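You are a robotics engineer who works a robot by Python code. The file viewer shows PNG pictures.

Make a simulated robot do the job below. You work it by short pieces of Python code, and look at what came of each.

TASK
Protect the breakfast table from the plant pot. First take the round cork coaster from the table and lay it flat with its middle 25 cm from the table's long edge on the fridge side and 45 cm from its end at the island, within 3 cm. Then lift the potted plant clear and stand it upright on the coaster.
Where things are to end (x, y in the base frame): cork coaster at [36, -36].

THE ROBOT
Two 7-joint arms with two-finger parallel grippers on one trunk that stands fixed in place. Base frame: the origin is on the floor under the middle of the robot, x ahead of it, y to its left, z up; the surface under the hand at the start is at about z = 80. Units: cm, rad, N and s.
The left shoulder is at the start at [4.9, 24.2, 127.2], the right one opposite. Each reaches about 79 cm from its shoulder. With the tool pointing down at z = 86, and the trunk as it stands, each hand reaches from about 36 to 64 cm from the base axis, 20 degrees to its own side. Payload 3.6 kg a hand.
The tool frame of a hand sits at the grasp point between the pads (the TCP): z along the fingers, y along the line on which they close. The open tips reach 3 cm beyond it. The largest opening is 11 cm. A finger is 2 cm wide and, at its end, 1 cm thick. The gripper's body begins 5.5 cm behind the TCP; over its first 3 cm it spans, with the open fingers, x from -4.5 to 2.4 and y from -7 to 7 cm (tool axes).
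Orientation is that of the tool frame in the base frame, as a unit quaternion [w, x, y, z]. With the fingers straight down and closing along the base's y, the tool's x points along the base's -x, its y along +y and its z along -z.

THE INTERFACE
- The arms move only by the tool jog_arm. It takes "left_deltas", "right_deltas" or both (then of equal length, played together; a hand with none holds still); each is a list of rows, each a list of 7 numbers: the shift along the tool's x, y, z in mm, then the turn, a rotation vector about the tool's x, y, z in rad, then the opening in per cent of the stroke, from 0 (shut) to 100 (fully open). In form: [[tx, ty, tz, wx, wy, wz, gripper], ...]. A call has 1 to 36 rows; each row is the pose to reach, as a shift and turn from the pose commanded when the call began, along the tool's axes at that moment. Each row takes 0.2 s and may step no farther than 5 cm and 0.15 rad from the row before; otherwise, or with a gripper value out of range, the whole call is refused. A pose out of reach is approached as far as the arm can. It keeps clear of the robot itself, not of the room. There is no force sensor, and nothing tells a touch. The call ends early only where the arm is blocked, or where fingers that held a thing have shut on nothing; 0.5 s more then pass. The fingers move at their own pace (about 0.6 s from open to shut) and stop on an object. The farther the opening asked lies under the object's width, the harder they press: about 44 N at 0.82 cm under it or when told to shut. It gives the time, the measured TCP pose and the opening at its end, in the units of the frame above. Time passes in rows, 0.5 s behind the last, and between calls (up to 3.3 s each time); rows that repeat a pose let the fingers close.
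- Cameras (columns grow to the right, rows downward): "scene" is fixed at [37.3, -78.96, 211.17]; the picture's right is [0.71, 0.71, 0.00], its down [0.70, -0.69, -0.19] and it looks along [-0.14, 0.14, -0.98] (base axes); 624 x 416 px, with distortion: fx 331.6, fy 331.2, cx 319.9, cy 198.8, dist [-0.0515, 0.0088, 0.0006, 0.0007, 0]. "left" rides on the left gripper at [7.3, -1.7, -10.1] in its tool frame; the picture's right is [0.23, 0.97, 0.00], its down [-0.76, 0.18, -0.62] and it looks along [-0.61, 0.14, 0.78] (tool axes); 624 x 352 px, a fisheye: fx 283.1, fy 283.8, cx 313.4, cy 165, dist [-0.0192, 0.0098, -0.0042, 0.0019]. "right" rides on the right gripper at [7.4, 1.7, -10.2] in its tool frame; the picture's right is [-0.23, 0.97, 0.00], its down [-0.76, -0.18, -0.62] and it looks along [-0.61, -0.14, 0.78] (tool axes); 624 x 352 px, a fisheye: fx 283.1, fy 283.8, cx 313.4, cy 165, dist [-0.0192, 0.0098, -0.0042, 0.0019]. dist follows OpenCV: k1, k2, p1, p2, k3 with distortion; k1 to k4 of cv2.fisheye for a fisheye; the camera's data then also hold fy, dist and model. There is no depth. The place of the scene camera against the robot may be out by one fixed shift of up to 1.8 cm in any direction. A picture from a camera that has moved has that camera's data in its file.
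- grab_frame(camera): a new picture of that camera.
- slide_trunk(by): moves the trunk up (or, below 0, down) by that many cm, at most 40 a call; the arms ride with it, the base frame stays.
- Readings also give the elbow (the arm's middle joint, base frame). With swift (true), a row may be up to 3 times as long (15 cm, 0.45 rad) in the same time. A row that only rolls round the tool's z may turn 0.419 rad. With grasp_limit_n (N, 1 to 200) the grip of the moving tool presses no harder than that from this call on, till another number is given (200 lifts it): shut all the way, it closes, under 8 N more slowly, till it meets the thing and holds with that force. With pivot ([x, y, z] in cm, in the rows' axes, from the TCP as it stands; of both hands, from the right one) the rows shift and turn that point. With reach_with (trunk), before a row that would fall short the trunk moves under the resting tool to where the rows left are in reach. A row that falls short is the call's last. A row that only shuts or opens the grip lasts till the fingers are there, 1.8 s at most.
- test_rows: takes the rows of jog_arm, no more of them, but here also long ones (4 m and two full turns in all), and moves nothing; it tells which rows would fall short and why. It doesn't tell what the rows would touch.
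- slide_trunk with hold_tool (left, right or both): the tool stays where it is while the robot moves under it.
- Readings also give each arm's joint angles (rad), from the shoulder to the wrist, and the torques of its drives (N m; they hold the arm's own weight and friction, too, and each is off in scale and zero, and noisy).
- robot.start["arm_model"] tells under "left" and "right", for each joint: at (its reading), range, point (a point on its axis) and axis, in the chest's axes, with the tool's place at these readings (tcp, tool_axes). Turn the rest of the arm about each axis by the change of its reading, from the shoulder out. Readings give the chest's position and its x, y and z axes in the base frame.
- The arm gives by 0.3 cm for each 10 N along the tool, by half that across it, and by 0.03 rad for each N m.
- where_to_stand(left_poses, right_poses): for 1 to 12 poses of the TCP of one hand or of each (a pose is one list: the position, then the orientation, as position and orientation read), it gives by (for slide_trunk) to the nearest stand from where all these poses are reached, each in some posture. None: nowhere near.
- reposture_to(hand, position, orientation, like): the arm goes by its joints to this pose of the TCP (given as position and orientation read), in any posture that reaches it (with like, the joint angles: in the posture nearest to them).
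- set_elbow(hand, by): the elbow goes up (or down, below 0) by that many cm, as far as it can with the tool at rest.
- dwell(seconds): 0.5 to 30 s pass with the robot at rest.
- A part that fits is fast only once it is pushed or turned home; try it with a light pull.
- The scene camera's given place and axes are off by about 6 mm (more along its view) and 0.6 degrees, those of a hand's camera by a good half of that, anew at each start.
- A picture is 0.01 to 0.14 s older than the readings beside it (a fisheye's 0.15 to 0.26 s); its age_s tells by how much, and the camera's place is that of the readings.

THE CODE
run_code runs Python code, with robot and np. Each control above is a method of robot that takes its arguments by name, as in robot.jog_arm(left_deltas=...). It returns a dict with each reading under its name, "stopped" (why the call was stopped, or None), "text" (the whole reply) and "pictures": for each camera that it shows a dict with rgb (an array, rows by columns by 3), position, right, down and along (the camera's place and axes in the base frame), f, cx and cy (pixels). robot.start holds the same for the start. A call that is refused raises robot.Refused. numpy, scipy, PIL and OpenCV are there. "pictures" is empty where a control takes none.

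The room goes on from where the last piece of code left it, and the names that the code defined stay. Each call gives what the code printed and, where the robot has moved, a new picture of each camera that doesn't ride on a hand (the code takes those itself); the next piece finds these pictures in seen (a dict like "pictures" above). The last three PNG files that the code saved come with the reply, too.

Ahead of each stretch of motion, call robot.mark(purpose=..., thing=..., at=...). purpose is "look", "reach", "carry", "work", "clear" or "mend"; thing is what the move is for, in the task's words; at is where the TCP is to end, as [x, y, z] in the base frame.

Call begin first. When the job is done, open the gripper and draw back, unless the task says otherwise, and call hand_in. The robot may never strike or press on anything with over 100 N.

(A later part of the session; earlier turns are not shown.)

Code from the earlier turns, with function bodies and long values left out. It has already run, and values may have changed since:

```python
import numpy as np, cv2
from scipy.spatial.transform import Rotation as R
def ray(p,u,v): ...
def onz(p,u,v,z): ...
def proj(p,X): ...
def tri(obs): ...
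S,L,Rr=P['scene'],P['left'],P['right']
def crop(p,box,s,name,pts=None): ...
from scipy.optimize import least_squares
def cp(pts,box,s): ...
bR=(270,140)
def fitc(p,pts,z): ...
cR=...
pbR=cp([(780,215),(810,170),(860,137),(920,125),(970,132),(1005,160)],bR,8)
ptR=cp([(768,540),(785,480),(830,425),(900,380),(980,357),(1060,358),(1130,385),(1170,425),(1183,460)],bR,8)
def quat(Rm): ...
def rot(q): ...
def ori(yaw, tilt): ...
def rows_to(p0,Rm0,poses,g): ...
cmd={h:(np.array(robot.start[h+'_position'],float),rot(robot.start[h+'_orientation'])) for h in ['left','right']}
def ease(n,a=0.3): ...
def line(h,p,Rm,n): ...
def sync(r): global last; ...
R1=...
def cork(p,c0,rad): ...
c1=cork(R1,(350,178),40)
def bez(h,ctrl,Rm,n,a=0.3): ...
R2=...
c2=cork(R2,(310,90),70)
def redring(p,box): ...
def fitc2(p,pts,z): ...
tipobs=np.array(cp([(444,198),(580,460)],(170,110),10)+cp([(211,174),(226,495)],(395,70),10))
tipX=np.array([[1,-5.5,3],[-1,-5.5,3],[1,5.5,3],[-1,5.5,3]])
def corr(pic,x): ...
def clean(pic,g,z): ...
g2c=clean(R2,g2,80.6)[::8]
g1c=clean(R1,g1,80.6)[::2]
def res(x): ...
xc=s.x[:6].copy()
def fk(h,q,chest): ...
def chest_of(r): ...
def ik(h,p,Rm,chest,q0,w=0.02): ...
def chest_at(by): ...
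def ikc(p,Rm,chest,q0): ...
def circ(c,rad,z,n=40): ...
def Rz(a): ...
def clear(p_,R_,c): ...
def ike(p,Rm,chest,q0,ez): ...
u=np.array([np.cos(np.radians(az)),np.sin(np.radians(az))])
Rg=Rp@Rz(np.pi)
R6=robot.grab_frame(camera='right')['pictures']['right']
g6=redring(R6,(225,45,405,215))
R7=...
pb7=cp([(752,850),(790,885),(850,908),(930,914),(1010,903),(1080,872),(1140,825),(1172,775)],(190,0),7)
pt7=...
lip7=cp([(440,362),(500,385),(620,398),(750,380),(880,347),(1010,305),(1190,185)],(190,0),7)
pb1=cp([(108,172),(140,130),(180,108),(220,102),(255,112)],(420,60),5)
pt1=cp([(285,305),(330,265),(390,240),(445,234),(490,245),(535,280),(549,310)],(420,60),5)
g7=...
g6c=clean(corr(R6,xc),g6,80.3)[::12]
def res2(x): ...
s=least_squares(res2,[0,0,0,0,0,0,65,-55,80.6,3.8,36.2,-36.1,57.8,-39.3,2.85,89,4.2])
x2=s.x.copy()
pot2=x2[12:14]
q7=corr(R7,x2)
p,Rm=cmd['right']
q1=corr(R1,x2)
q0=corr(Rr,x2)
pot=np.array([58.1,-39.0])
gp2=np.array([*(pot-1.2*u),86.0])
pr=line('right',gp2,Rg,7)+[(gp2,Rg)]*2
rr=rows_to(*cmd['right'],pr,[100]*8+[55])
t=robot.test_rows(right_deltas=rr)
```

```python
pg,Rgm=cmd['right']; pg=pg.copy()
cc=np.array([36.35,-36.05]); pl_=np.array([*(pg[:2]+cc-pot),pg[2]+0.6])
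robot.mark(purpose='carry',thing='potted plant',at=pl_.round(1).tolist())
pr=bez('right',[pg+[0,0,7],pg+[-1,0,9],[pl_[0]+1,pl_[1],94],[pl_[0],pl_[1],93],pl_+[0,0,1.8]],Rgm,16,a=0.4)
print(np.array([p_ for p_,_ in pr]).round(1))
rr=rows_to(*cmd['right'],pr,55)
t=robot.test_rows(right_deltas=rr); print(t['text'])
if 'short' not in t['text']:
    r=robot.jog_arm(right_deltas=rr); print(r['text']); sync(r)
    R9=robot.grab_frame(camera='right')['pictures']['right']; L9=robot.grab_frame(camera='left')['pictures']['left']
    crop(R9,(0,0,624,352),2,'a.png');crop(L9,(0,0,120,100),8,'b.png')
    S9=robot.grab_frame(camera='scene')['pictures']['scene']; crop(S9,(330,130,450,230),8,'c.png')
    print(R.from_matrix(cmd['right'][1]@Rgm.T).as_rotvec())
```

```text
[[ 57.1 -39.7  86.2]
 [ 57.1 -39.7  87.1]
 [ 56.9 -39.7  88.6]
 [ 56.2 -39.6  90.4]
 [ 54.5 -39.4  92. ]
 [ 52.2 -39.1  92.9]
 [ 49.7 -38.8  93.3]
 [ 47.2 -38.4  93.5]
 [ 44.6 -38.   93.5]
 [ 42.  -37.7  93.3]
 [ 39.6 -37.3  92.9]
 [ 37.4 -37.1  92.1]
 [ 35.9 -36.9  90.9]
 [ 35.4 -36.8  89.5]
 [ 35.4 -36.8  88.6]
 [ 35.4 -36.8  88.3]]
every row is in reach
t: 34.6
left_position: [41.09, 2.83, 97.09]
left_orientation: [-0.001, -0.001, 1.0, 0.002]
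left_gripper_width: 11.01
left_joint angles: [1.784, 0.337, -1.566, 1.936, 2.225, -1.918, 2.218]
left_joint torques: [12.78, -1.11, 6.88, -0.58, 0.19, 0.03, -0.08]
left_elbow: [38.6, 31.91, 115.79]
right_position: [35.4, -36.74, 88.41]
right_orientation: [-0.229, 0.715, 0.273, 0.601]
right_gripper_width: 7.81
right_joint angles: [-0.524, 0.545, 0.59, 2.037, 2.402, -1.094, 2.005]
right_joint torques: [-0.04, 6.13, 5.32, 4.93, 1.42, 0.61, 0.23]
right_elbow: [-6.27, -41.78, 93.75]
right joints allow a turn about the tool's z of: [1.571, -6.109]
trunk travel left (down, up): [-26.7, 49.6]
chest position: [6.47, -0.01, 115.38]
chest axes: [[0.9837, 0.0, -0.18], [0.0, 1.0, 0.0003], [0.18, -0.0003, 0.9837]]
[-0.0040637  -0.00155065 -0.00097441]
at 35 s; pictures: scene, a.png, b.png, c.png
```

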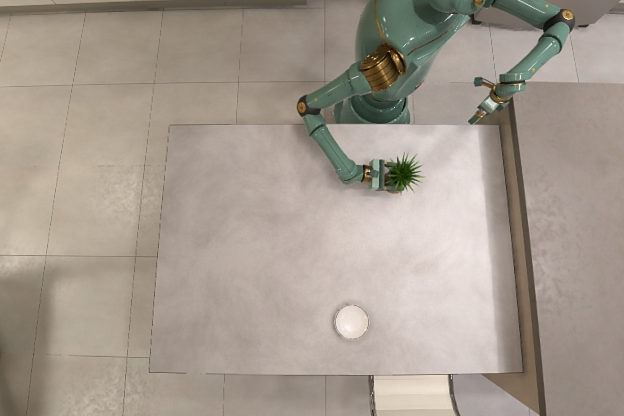

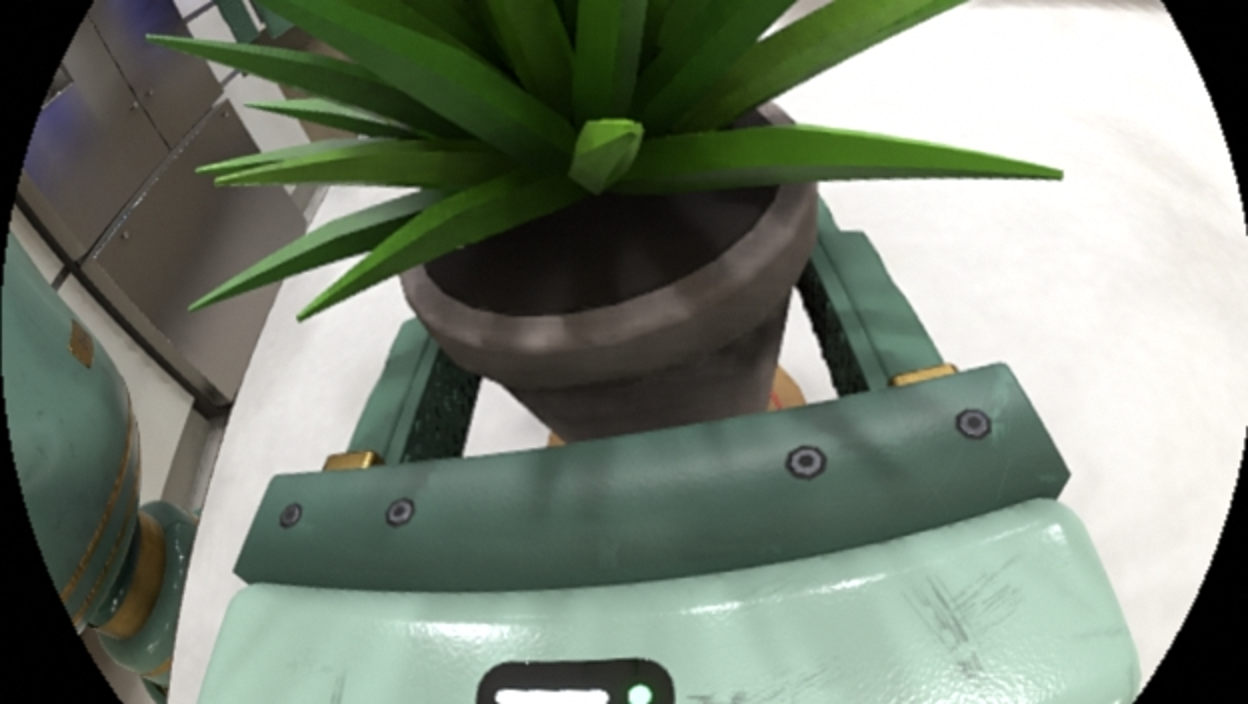

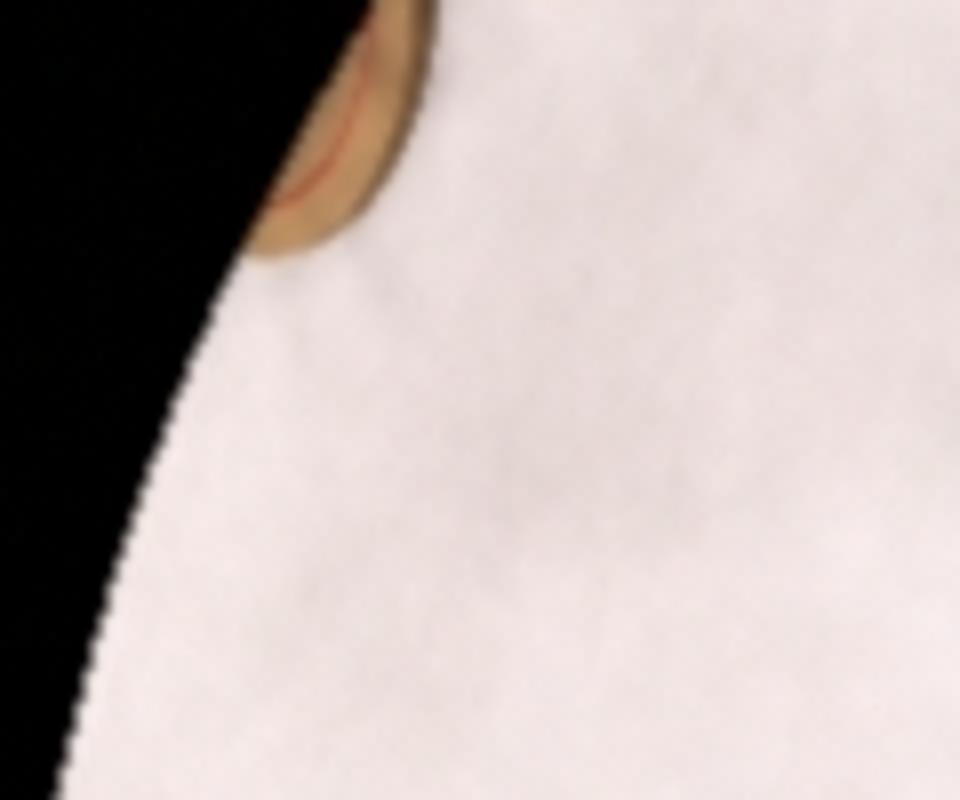

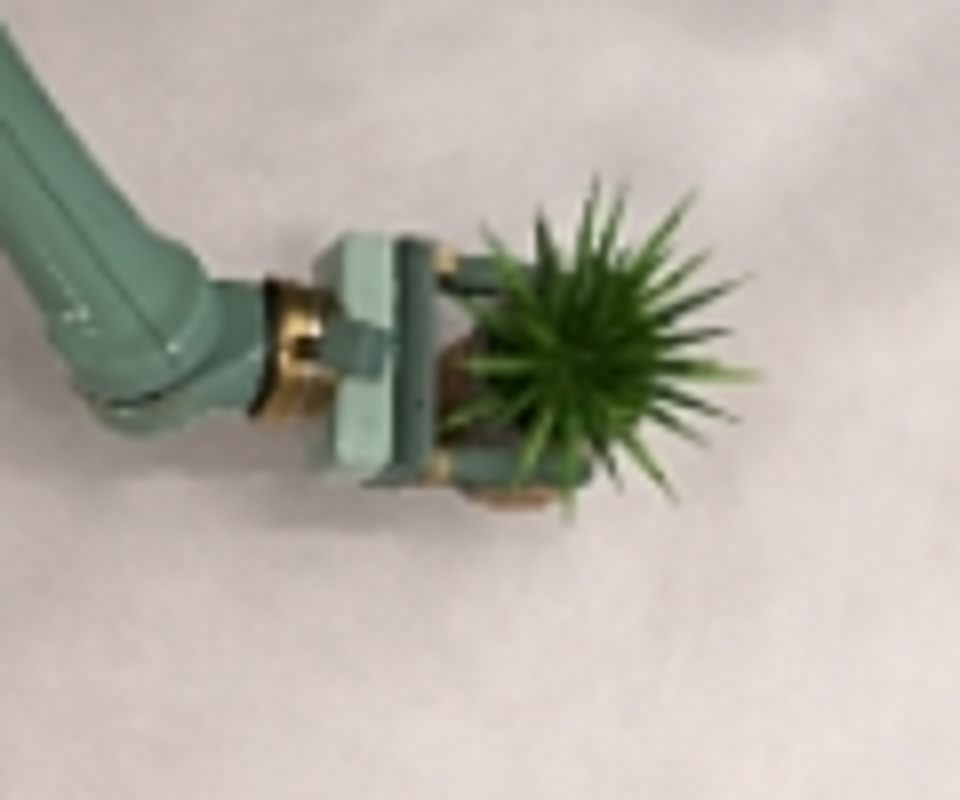

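```python
ce=[(548/2,445/2),(552/2,433/2),(781/2,367/2),(797/2,384/2),(805/2,404/2)]
Q=np.array([onz(corr(R9,x2),a,b,80.6)[:2] for a,b in ce]); f=least_squares(lambda c:np.linalg.norm(Q-c,axis=1)-4.75,cc); print('coaster',f.x)
rim=[(a/2,b/2) for a,b in [(402,280),(425,320),(480,347),(550,350),(630,335),(700,310),(770,265),(810,210),(815,185)]]
print('rim',fitc(corr(R9,x2),rim,88.92+cmd['right'][0][2]-pg[2]))
dn=pl_-[0,0,0.1]
pr=line('right',dn,Rgm,5)
r=robot.jog_arm(right_deltas=rows_to(*cmd['right'],pr,55)); print(r['text']); sync(r)
R10=robot.grab_frame(camera='right')['pictures']['right']; crop(R10,(0,0,624,352),2,'a.png')
p0,Rm0=cmd['right']; U=np.array([*u,0])
back=bez('right',[p0-7*U,p0-12*U+[0,0,1],p0-15*U+[0,0,7]],Rm0,9,a=0.4)
rb=rows_to(p0,Rm0,[(p0,Rm0)]+back,100)
print(robot.test_rows(right_deltas=rb)['text'])
```

```text
coaster [ 36.08005189 -36.47273772]
rim (array([ 36.18, -36.61,   4.12]), np.float64(0.04))
t: 36.0
left_position: [41.05, 2.86, 97.09]
left_orientation: [0.0, -0.001, 1.0, 0.001]
left_gripper_width: 11.01
left_joint angles: [1.782, 0.339, -1.566, 1.936, 2.224, -1.918, 2.218]
left_joint torques: [12.3, -1.0, 6.84, -0.6, 0.17, 0.05, -0.09]
left_elbow: [38.6, 31.91, 115.79]
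right_position: [35.49, -36.92, 86.66]
right_orientation: [-0.229, 0.715, 0.271, 0.603]
right_gripper_width: 7.81
right_joint angles: [-0.499, 0.525, 0.557, 1.981, 2.412, -1.115, 1.957]
right_joint torques: [-3.07, 5.33, 3.38, 3.09, -0.26, -0.01, 0.13]
right_elbow: [-6.0, -41.23, 92.96]
right joints allow a turn about the tool's z of: [1.571, -6.109]
trunk travel left (down, up): [-26.7, 49.6]
chest position: [6.42, 0.02, 115.4]
chest axes: [[0.9838, -0.0001, -0.1795], [0.0001, 1.0, 0.0], [0.1795, 0.0, 0.9838]]
every row is in reach
at 36 s; pictures: scene, a.png
```

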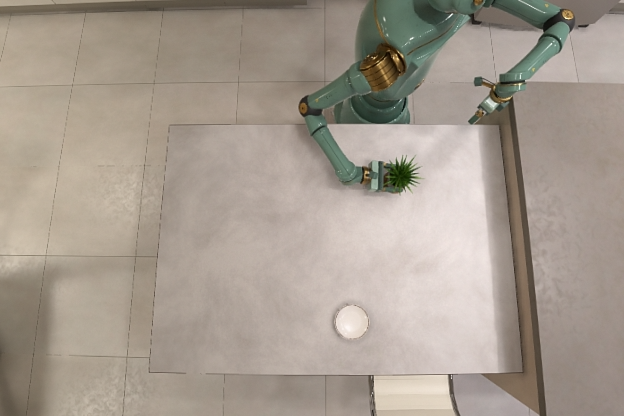

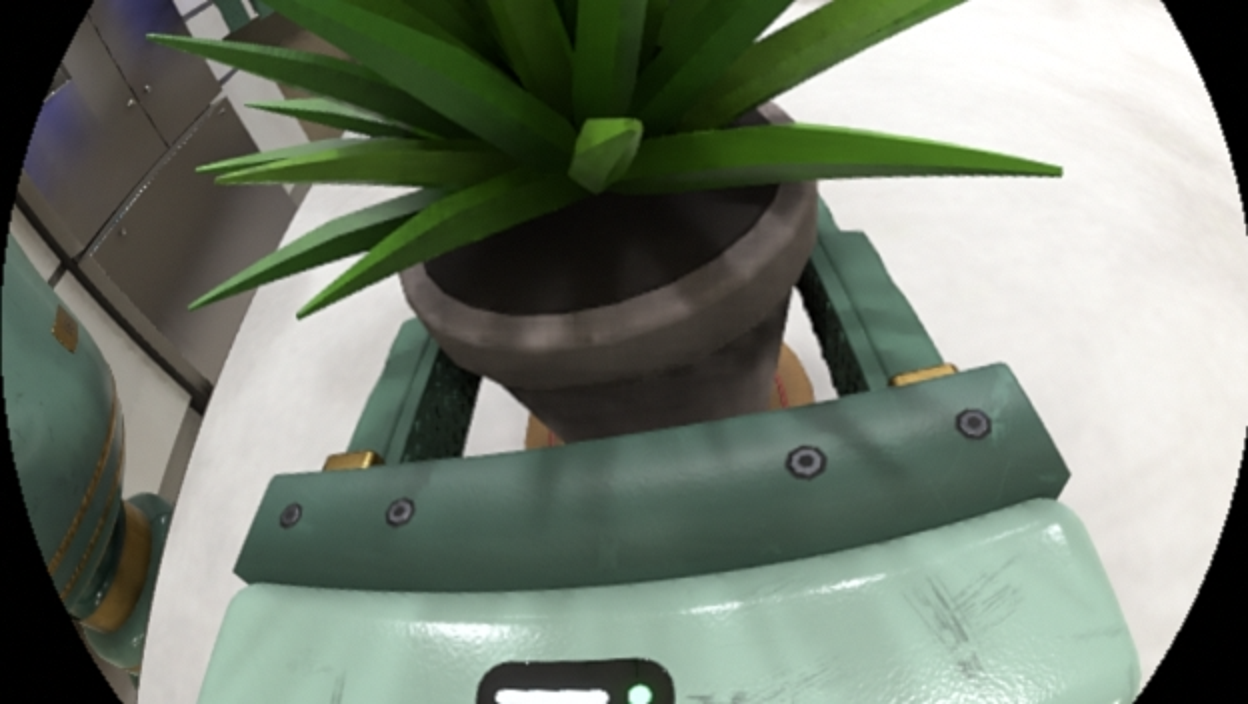

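```python
robot.mark(purpose='clear',thing='potted plant',at=back[-1][0].round(1).tolist())
r=robot.jog_arm(right_deltas=rb); print(r['text']); sync(r)
R11=robot.grab_frame(camera='right')['pictures']['right']; crop(R11,(0,0,624,352),2,'a.png')
S11=robot.grab_frame(camera='scene')['pictures']['scene']; crop(S11,(320,130,440,230),8,'b.png')
crop(R11,(250,0,400,160),6,'c.png',proj(corr(R11,x2),np.r_[circ([36,-36],4.75,80.6),circ([36,-36],2.95,80.6)]))
```

```text
t: 38.7
left_position: [41.09, 2.85, 97.07]
left_orientation: [-0.001, -0.001, 1.0, 0.002]
left_gripper_width: 11.01
left_joint angles: [1.784, 0.337, -1.566, 1.936, 2.225, -1.918, 2.218]
left_joint torques: [13.2, -1.07, 7.18, -0.34, 0.29, -0.02, -0.06]
left_elbow: [38.6, 31.91, 115.79]
right_position: [24.53, -47.01, 93.3]
right_orientation: [-0.228, 0.715, 0.271, 0.603]
right_gripper_width: 10.97
right_joint angles: [-0.754, 0.489, 1.033, 1.897, 2.854, -1.593, 2.089]
right_joint torques: [-5.85, 6.35, 5.97, 3.19, 1.23, 0.43, 0.18]
right_elbow: [-11.78, -41.11, 98.28]
right joints allow a turn about the tool's z of: [0.873, -5.76]
trunk travel left (down, up): [-26.7, 49.6]
chest position: [6.48, -0.0, 115.35]
chest axes: [[0.9836, 0.0, -0.1803], [0.0, 1.0, 0.0002], [0.1803, -0.0002, 0.9836]]
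at 39 s; pictures: scene, a.png, b.png, c.png
```

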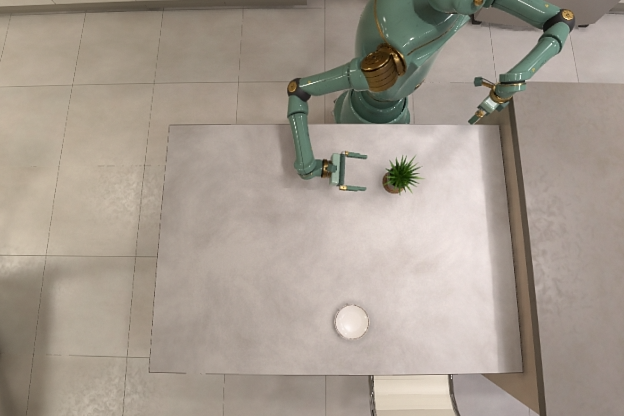

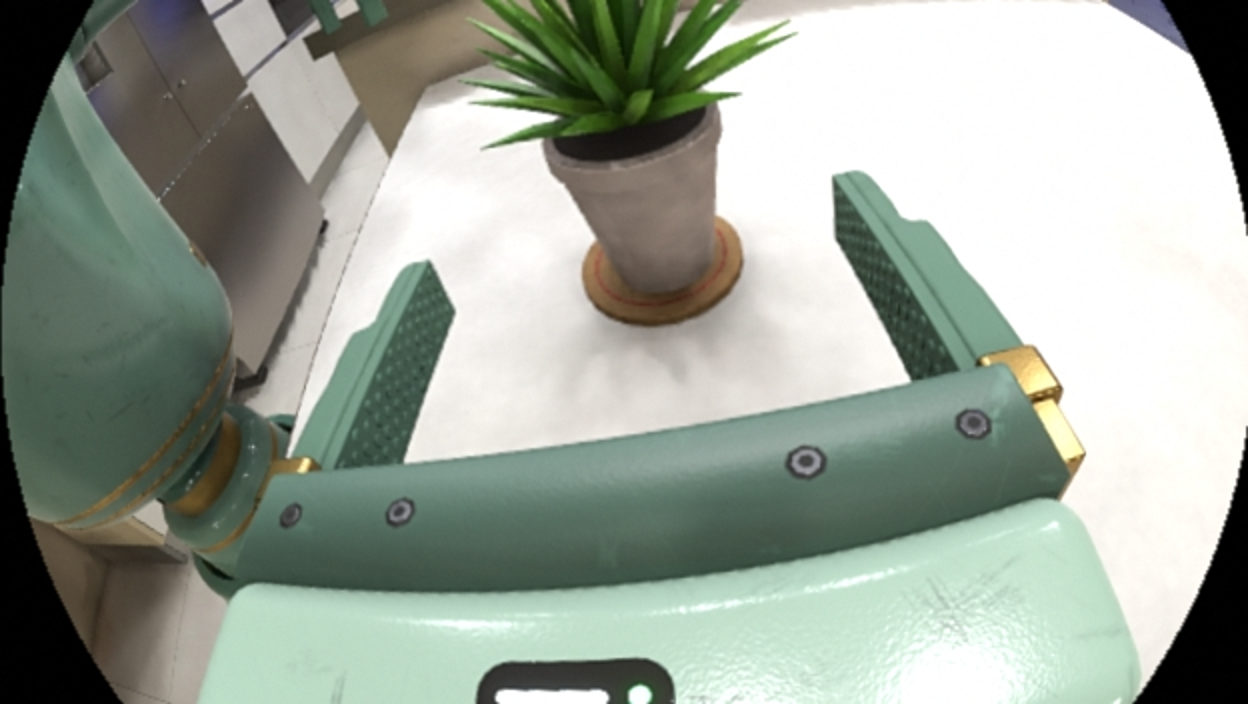

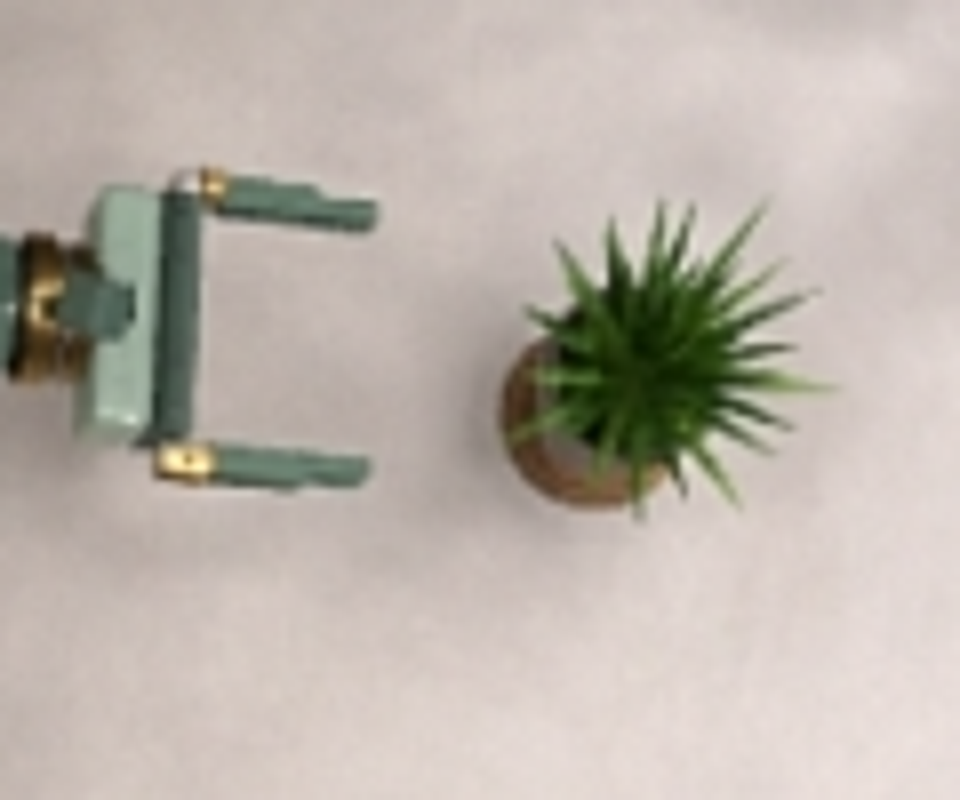

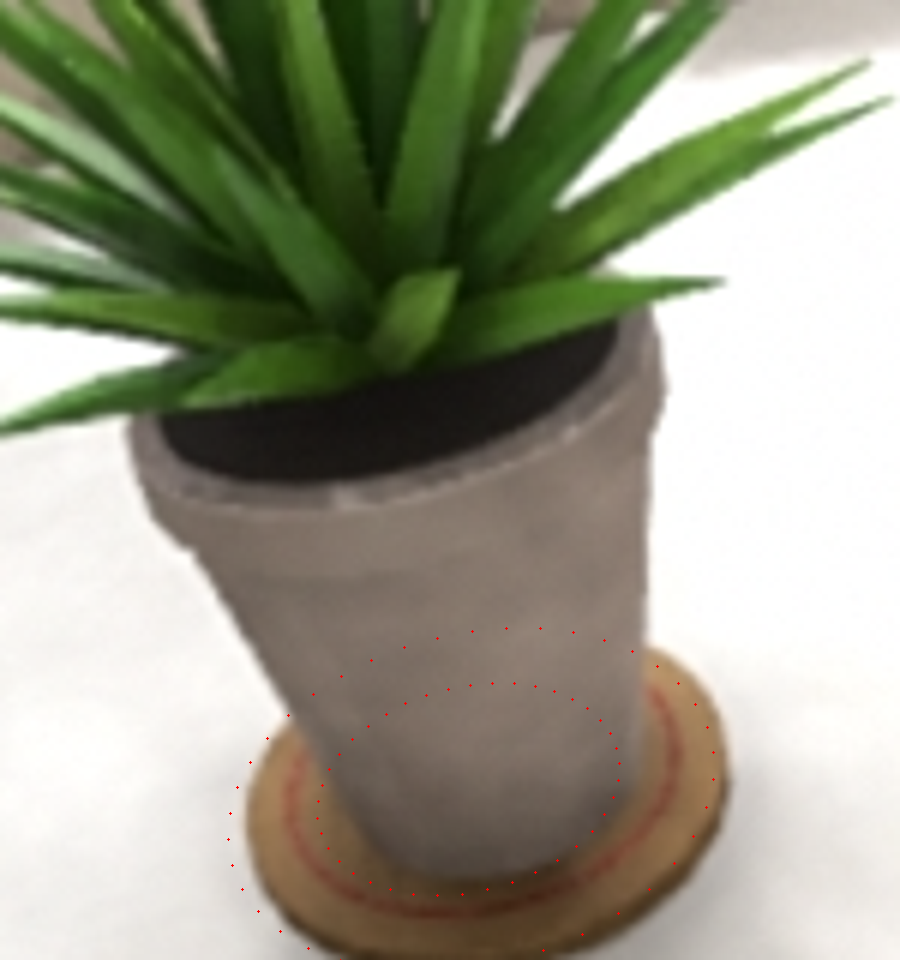

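```python
q=corr(R11,x2)
ring=cp([(302,755),(290,800),(303,855),(350,897),(430,915),(520,902),(600,862),(655,810),(677,750),(655,690)],(250,0),6)
print('coaster',fitc(q,ring,80.6))
print('pot foot',fitc(q,cp([(360,835),(400,868),(460,882),(530,872),(590,842),(635,795)],(250,0),6),80.6))
c=fitc(S11,cp([(502,415),(515,370),(512,460),(545,497),(595,510),(640,497)],(320,130),8),80.6)[0][:2]
A,B,C=[onz(S11,a,b,80)[:2] for a,b in [(499,125),(169,125),(523,373)]]
d=lambda P0,P1:abs((P1-P0)[0]*(c-P0)[1]-(P1-P0)[1]*(c-P0)[0])/np.linalg.norm(P1-P0)
print('from long edge',round(d(A,B),1),'from island end',round(d(A,C),1))
```

```text
coaster (array([ 36.47, -35.95,   3.82]), np.float64(0.08))
pot foot (array([ 36.47, -36.33,   2.88]), np.float64(0.03))
from long edge 25.5 from island end 46.8
at 39 s; pictures: none, as the robot has not moved
```

Request:
hand_in()

```text
Handed in.
```

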